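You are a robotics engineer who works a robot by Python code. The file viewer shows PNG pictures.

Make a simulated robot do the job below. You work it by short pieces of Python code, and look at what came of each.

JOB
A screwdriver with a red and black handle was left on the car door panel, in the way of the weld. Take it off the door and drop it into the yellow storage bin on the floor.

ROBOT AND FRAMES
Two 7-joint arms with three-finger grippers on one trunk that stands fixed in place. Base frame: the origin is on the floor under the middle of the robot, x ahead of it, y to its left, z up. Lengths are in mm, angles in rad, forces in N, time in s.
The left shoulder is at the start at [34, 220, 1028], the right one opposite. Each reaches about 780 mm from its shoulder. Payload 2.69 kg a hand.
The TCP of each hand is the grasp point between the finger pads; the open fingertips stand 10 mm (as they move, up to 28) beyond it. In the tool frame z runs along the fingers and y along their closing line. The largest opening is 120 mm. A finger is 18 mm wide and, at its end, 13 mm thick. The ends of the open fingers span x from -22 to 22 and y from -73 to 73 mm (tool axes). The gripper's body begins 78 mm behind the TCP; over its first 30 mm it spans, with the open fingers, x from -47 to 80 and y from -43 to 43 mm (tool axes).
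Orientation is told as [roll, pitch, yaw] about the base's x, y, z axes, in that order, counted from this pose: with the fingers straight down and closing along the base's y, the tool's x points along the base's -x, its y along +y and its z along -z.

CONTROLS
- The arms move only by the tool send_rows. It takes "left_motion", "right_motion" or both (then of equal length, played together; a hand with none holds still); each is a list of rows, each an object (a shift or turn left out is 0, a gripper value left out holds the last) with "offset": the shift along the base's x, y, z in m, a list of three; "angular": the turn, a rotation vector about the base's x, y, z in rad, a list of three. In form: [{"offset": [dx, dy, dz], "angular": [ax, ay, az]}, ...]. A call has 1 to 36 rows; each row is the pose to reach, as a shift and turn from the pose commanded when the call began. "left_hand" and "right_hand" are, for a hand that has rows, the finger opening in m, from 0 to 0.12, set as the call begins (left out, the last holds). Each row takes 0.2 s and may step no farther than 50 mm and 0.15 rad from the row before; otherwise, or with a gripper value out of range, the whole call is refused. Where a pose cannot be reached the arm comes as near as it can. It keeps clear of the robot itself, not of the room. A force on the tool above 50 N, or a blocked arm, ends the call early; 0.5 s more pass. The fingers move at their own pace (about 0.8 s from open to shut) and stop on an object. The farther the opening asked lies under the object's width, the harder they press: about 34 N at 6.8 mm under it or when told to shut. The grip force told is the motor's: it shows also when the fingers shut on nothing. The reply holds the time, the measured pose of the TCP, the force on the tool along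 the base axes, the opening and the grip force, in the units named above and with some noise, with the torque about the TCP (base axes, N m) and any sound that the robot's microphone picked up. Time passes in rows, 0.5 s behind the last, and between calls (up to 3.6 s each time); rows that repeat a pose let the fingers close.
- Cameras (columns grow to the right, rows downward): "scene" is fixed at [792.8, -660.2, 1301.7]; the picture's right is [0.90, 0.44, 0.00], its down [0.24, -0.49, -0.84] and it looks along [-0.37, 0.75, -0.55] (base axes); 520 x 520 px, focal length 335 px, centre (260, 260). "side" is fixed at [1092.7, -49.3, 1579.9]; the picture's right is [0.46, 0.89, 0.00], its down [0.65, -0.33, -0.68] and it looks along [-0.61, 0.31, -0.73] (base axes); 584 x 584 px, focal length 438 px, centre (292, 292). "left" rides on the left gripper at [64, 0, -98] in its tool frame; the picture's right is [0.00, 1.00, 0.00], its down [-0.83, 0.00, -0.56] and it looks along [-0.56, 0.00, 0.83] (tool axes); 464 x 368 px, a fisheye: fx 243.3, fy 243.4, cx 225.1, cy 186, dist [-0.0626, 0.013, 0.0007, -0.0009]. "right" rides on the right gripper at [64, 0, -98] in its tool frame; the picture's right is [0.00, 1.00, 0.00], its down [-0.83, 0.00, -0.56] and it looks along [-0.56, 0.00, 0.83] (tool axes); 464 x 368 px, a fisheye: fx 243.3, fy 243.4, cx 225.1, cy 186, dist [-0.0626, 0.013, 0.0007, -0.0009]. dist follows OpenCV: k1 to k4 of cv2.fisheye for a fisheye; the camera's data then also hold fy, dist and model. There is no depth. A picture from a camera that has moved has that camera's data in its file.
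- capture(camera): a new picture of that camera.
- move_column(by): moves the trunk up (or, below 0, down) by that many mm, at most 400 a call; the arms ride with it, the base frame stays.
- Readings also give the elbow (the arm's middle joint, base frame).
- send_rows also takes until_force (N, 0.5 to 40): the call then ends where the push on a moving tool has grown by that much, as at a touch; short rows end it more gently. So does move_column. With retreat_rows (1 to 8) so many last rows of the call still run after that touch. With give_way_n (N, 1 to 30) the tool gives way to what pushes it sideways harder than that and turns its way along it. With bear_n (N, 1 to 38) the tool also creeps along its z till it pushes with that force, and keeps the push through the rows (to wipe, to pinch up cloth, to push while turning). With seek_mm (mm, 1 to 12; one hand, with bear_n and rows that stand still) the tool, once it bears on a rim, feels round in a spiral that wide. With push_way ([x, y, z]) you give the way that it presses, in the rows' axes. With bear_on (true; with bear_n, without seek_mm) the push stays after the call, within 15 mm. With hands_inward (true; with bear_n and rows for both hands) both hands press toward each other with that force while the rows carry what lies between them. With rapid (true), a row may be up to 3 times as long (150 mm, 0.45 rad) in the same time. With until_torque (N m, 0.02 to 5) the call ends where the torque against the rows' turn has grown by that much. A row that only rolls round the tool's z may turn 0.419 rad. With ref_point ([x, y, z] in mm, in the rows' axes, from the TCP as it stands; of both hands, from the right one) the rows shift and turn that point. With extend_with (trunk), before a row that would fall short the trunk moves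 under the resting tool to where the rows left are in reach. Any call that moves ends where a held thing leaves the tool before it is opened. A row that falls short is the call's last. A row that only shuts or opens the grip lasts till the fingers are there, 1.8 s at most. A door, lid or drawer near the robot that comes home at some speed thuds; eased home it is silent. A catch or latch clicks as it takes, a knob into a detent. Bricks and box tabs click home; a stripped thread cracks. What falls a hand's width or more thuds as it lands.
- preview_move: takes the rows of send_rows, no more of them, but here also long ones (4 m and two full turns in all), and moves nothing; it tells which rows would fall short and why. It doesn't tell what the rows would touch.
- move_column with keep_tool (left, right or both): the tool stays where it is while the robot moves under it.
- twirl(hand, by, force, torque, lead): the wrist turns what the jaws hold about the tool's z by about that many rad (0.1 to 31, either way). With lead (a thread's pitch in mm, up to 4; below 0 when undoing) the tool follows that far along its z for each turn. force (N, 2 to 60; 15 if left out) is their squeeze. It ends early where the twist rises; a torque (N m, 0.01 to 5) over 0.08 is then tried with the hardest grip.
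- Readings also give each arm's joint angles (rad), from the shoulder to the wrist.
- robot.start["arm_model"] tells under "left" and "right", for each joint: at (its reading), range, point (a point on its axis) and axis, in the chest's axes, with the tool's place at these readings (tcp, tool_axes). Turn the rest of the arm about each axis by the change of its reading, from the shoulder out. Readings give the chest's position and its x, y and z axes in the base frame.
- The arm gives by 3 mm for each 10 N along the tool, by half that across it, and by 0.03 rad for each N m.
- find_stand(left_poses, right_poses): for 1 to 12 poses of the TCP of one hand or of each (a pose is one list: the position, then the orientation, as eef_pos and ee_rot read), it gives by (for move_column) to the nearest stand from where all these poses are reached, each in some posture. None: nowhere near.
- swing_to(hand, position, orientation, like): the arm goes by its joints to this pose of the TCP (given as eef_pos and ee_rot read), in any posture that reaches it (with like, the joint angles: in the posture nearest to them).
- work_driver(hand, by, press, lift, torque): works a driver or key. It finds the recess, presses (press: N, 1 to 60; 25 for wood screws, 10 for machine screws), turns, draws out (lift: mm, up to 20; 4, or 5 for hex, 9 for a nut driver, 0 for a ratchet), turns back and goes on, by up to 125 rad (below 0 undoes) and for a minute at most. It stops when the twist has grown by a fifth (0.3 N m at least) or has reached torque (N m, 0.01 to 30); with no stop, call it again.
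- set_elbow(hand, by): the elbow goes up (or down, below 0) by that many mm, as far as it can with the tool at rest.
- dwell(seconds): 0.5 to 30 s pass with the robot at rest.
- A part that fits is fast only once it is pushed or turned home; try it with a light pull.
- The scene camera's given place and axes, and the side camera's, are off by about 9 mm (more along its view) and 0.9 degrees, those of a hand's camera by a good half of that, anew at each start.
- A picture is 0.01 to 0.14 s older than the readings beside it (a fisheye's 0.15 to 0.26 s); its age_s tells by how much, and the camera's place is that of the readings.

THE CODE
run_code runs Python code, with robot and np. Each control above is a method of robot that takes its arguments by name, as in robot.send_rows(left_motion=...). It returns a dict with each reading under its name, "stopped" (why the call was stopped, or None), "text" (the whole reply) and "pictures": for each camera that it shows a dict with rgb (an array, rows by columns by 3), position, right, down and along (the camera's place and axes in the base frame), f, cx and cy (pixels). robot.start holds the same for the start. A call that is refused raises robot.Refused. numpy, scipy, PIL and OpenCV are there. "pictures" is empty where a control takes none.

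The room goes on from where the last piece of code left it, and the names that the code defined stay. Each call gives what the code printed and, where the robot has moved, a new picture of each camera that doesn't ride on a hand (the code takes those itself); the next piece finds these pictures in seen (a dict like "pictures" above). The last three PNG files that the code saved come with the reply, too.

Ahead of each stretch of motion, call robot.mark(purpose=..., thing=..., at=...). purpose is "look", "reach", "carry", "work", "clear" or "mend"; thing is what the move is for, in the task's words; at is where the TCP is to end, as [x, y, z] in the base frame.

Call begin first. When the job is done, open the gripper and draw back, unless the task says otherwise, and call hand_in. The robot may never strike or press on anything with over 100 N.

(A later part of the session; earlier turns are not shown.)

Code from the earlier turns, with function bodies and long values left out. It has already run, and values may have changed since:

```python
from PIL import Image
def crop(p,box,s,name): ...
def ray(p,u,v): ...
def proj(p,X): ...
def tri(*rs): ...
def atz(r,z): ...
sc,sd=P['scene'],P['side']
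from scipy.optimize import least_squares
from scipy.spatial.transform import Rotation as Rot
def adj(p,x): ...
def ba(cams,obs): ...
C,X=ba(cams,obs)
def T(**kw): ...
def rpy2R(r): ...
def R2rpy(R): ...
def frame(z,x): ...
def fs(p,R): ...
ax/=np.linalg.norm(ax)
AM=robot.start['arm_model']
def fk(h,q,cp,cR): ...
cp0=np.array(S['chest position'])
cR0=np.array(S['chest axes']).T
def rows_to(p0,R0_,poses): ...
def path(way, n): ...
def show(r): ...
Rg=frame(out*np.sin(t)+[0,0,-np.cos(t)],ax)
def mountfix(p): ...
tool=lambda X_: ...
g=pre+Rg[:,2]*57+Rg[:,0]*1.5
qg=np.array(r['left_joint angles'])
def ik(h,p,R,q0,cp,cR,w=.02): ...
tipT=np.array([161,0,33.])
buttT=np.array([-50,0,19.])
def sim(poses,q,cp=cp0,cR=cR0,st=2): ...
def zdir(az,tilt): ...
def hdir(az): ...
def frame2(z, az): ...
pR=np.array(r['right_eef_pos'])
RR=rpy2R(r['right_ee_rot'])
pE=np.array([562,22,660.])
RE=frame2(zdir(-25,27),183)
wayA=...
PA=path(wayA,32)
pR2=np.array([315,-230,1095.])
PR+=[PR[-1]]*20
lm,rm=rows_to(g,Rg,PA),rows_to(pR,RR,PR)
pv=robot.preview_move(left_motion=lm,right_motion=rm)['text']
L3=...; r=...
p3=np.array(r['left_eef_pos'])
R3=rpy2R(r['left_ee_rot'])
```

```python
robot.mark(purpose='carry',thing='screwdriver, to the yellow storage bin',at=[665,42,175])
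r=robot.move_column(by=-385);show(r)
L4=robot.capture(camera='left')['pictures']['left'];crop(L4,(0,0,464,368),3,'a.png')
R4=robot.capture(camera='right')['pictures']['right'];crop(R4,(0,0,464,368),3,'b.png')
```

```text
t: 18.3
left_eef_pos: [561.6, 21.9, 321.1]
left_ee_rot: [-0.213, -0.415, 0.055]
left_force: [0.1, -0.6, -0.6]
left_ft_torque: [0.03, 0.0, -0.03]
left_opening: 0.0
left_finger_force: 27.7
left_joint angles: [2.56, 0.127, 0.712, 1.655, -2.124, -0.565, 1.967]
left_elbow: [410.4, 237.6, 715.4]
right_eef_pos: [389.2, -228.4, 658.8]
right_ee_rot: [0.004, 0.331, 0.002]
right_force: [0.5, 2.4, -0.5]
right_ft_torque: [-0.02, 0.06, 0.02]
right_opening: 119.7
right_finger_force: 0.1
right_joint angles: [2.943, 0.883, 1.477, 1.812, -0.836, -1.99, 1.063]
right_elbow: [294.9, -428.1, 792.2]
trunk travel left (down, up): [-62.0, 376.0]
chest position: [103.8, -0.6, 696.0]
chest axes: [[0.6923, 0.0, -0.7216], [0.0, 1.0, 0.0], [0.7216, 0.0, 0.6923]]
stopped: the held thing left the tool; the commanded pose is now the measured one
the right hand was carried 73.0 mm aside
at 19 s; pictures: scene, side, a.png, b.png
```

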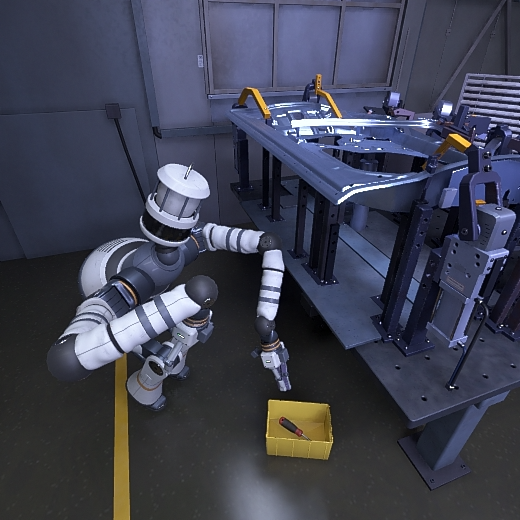

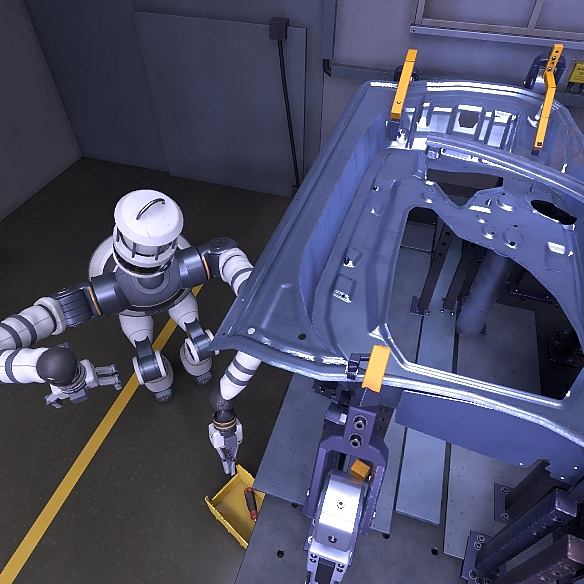

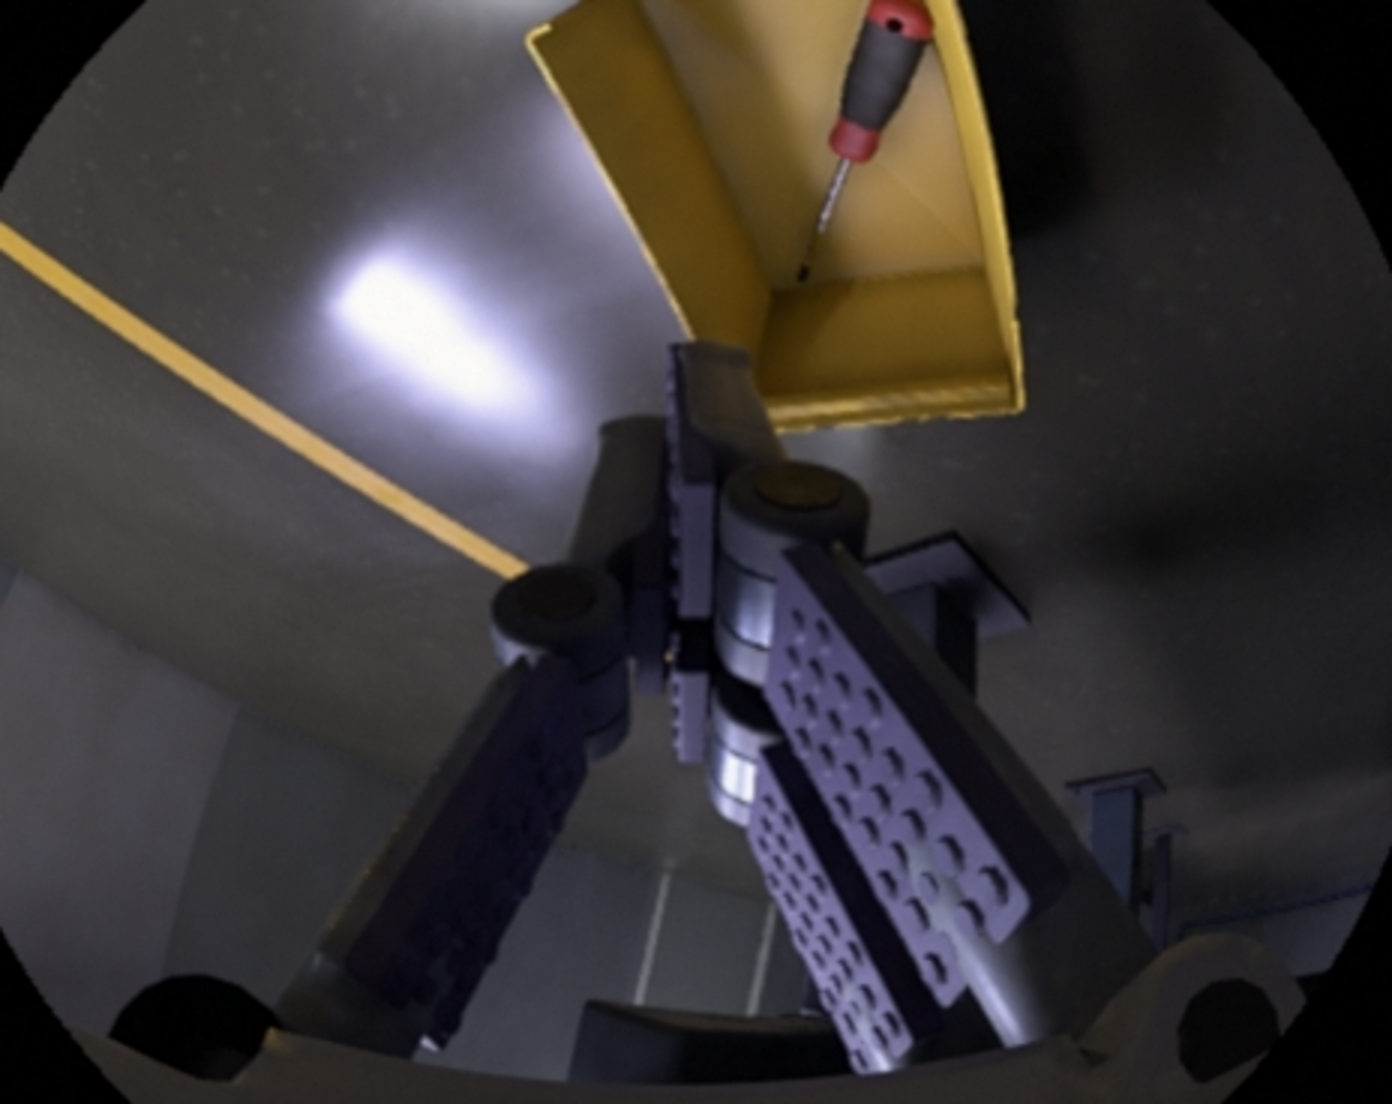

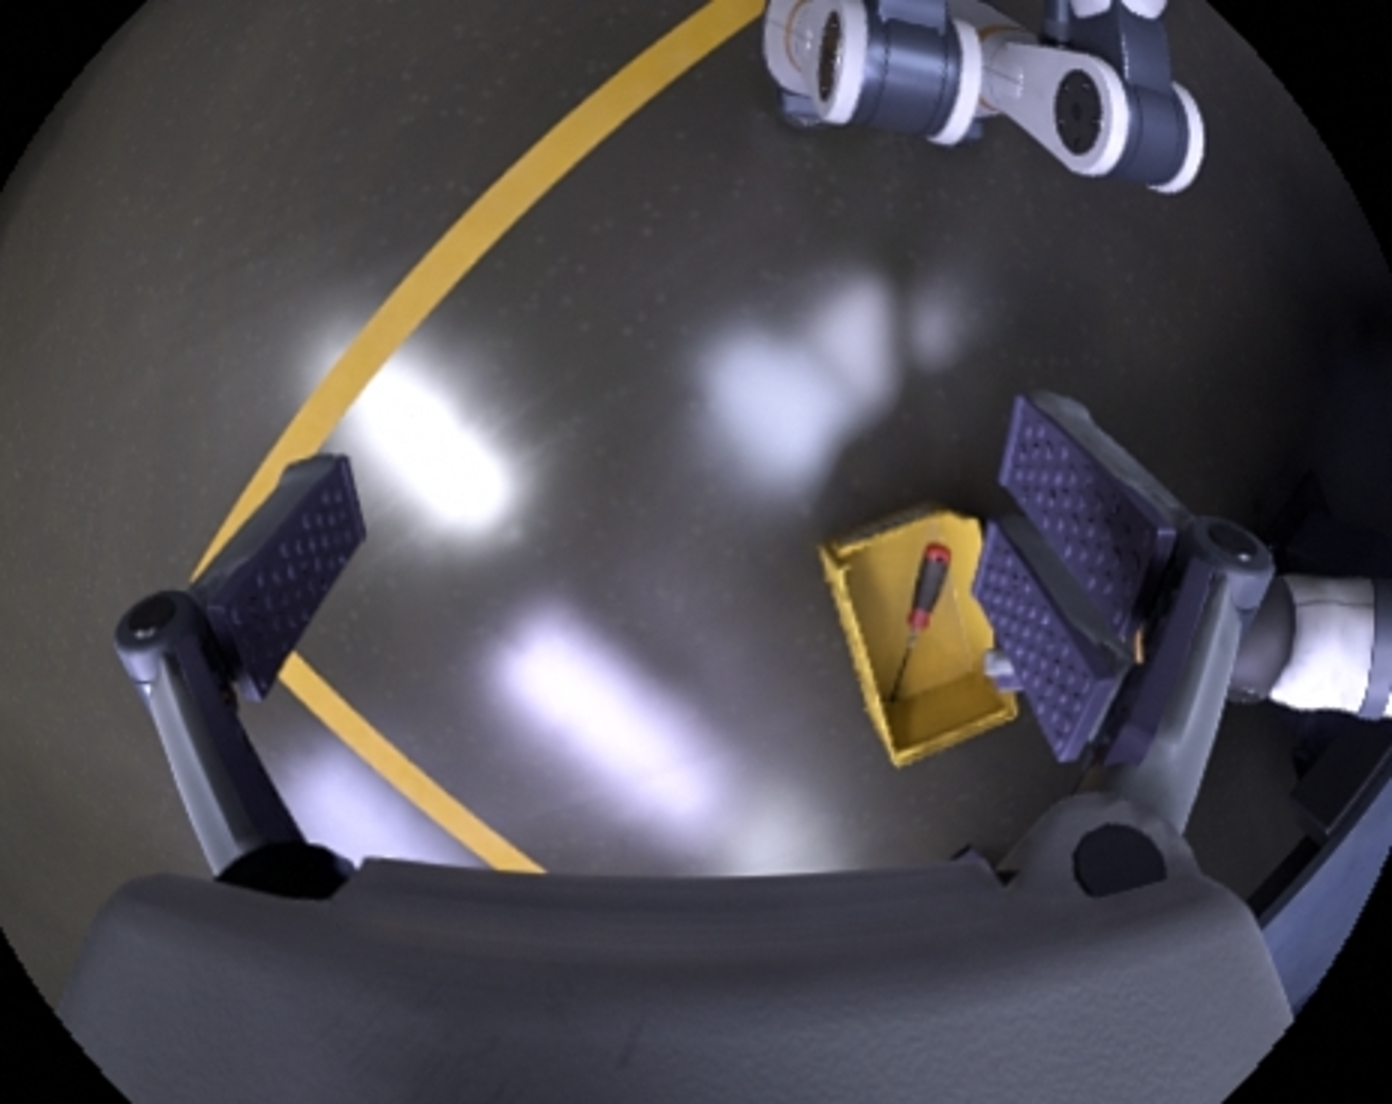

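```python
a=robot.capture(camera='scene');print(a['text']);s5=a['pictures']['scene'];d5=robot.capture(camera='side')['pictures']['side']
L5=robot.capture(camera='left')['pictures']['left']
C['L4']=mountfix(L4)
print('butt',T(L4=(900/3,22/3),sc=(283,421),sd=(249,491)),'neck',T(L4=(855/3,142/3),sc=(299,432),sd=(254,515)))
print('bin corner now',atz(ray(C['L4'],1025/3,411/3),131),atz(ray(C['L4'],530/3,38/3),131))
def pair(A,B,box,s,name):
    ims=[np.array(Image.fromarray(p['rgb']).crop(box).resize(((box[2]-box[0])*s,(box[3]-box[1])*s),Image.BICUBIC)) for p in (A,B)];Image.fromarray(np.hstack(ims)).save(name)
pair(sc,s5,(250,380,350,480),7,'a.png');pair(sd,d5,(190,450,290,560),7,'b.png');pair(L4,L5,(160,0,360,160),3,'c.png')
```

```text
taken
butt (array([550.8,  75.1,   9.4]), [6.2, 8.3, 4.3]) neck (array([626.9,  59.2,   7.9]), [6.2, 8.0, 4.0])
bin corner now [688.9 146.4 131. ] [526.6 -63.8 131. ]
at 19 s; pictures: a.png, b.png, c.png
```

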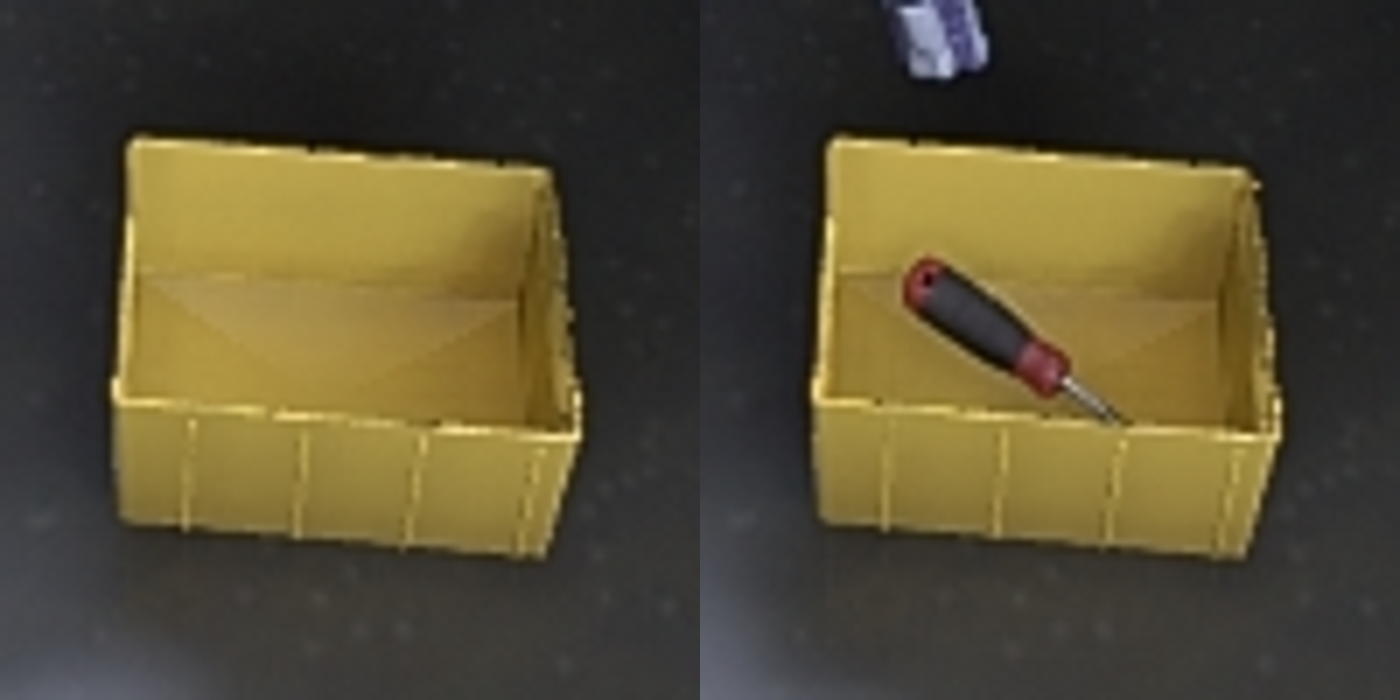

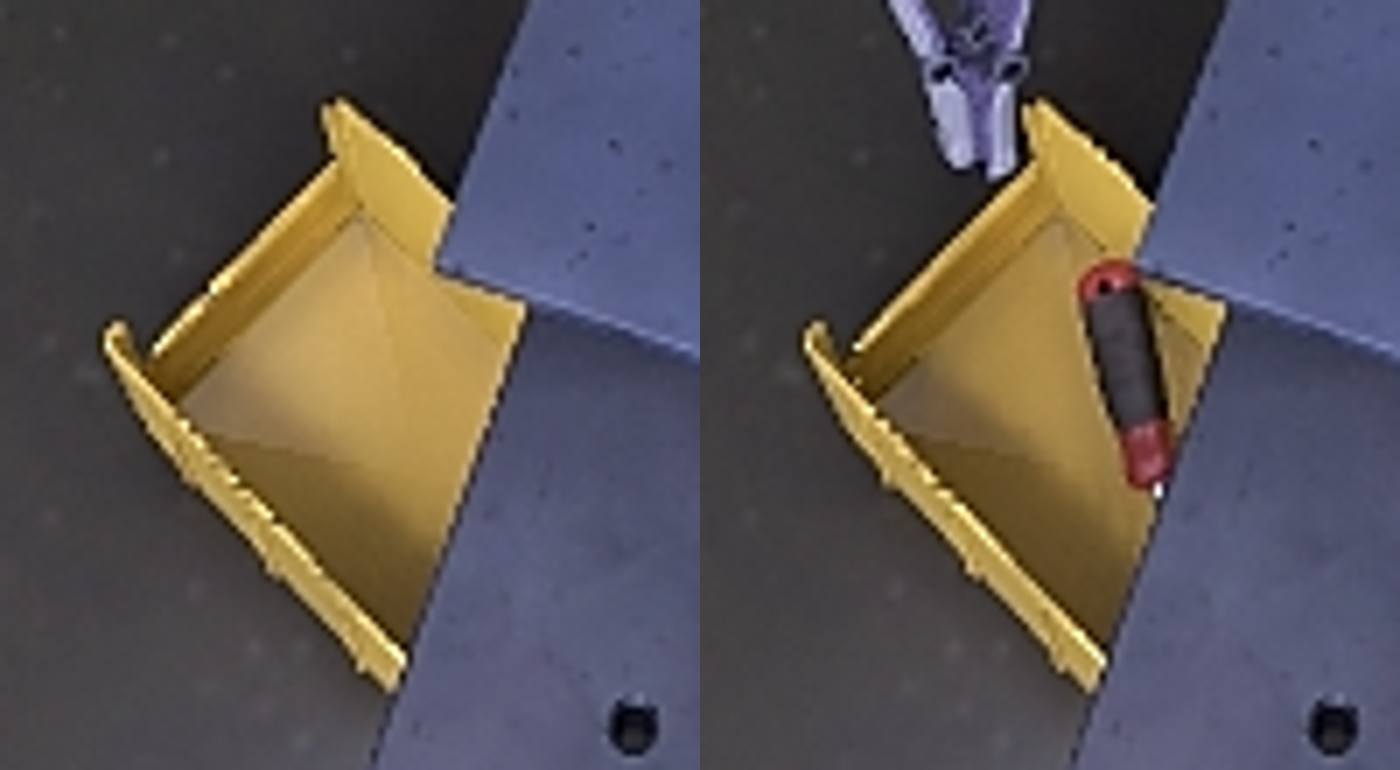

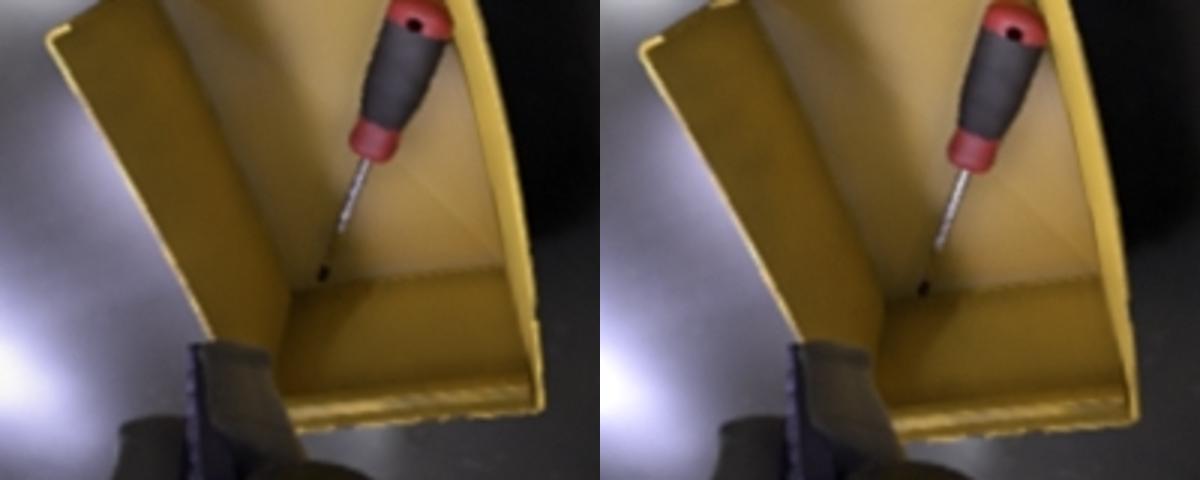

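```python
p5=np.array(r['left_eef_pos']);R5=rpy2R(r['left_ee_rot']);pe=p5+[-45,0,65]
lm=rows_to(p5,R5,path([(p5,R5),(pe,R5)],6))
pv=robot.preview_move(left_motion=lm)['text'];print(pv)
if pv.startswith('every'):
    robot.mark(purpose='clear',thing='yellow storage bin',at=pe.round().tolist())
    r=robot.send_rows(left_motion=lm,left_hand=0.12);show(r)
    crop(robot.capture(camera='right')['pictures']['right'],(240,140,380,280),6,'a.png')
```

```text
every row is in reach
t: 20.2
left_eef_pos: [516.1, 20.9, 383.9]
left_ee_rot: [-0.215, -0.409, 0.055]
left_force: [-0.8, -0.3, 0.1]
left_ft_torque: [0.01, -0.01, 0.0]
left_opening: 119.8
left_finger_force: 0.1
left_joint angles: [2.751, 0.197, 0.78, 1.955, -2.1, -0.691, 2.061]
left_elbow: [392.9, 258.4, 769.1]
right_eef_pos: [390.1, -229.8, 656.4]
right_ee_rot: [0.005, 0.334, 0.003]
right_force: [-0.4, 0.4, 0.1]
right_ft_torque: [0.0, 0.01, 0.02]
right_opening: 119.7
right_finger_force: 0.2
right_joint angles: [2.941, 0.883, 1.477, 1.81, -0.836, -1.99, 1.061]
right_elbow: [294.2, -424.4, 790.9]
left joints allow a turn about the tool's z of: [5.411, -2.094]
trunk travel left (down, up): [-62.0, 376.0]
chest position: [104.0, 1.7, 695.1]
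chest axes: [[0.691, 0.0, -0.7229], [0.0, 1.0, 0.0], [0.7229, 0.0, 0.691]]
at 20 s; pictures: scene, side, a.png
```

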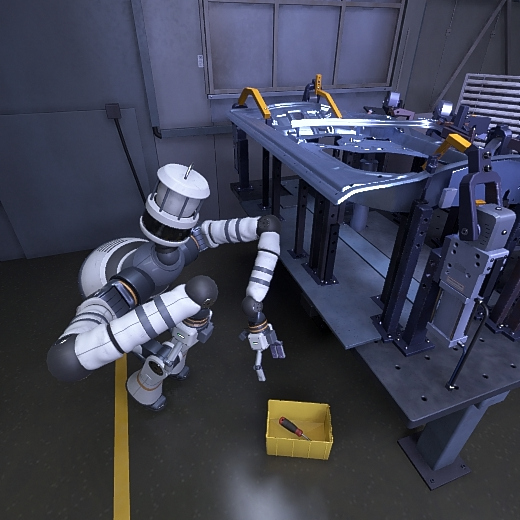

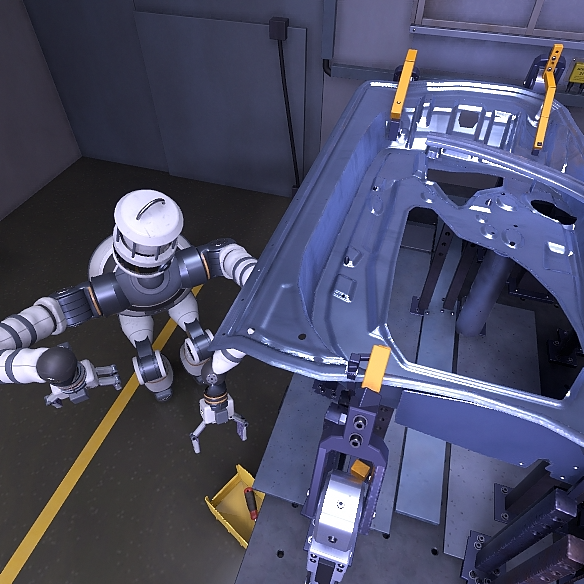

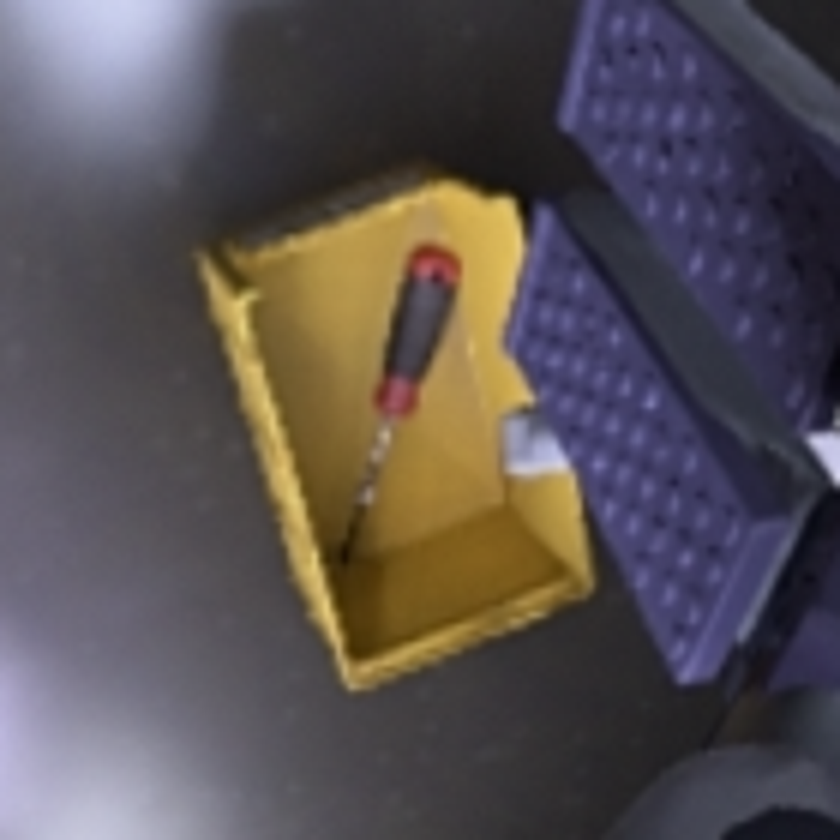

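Request:
hand_in()

```text
Handed in.
```

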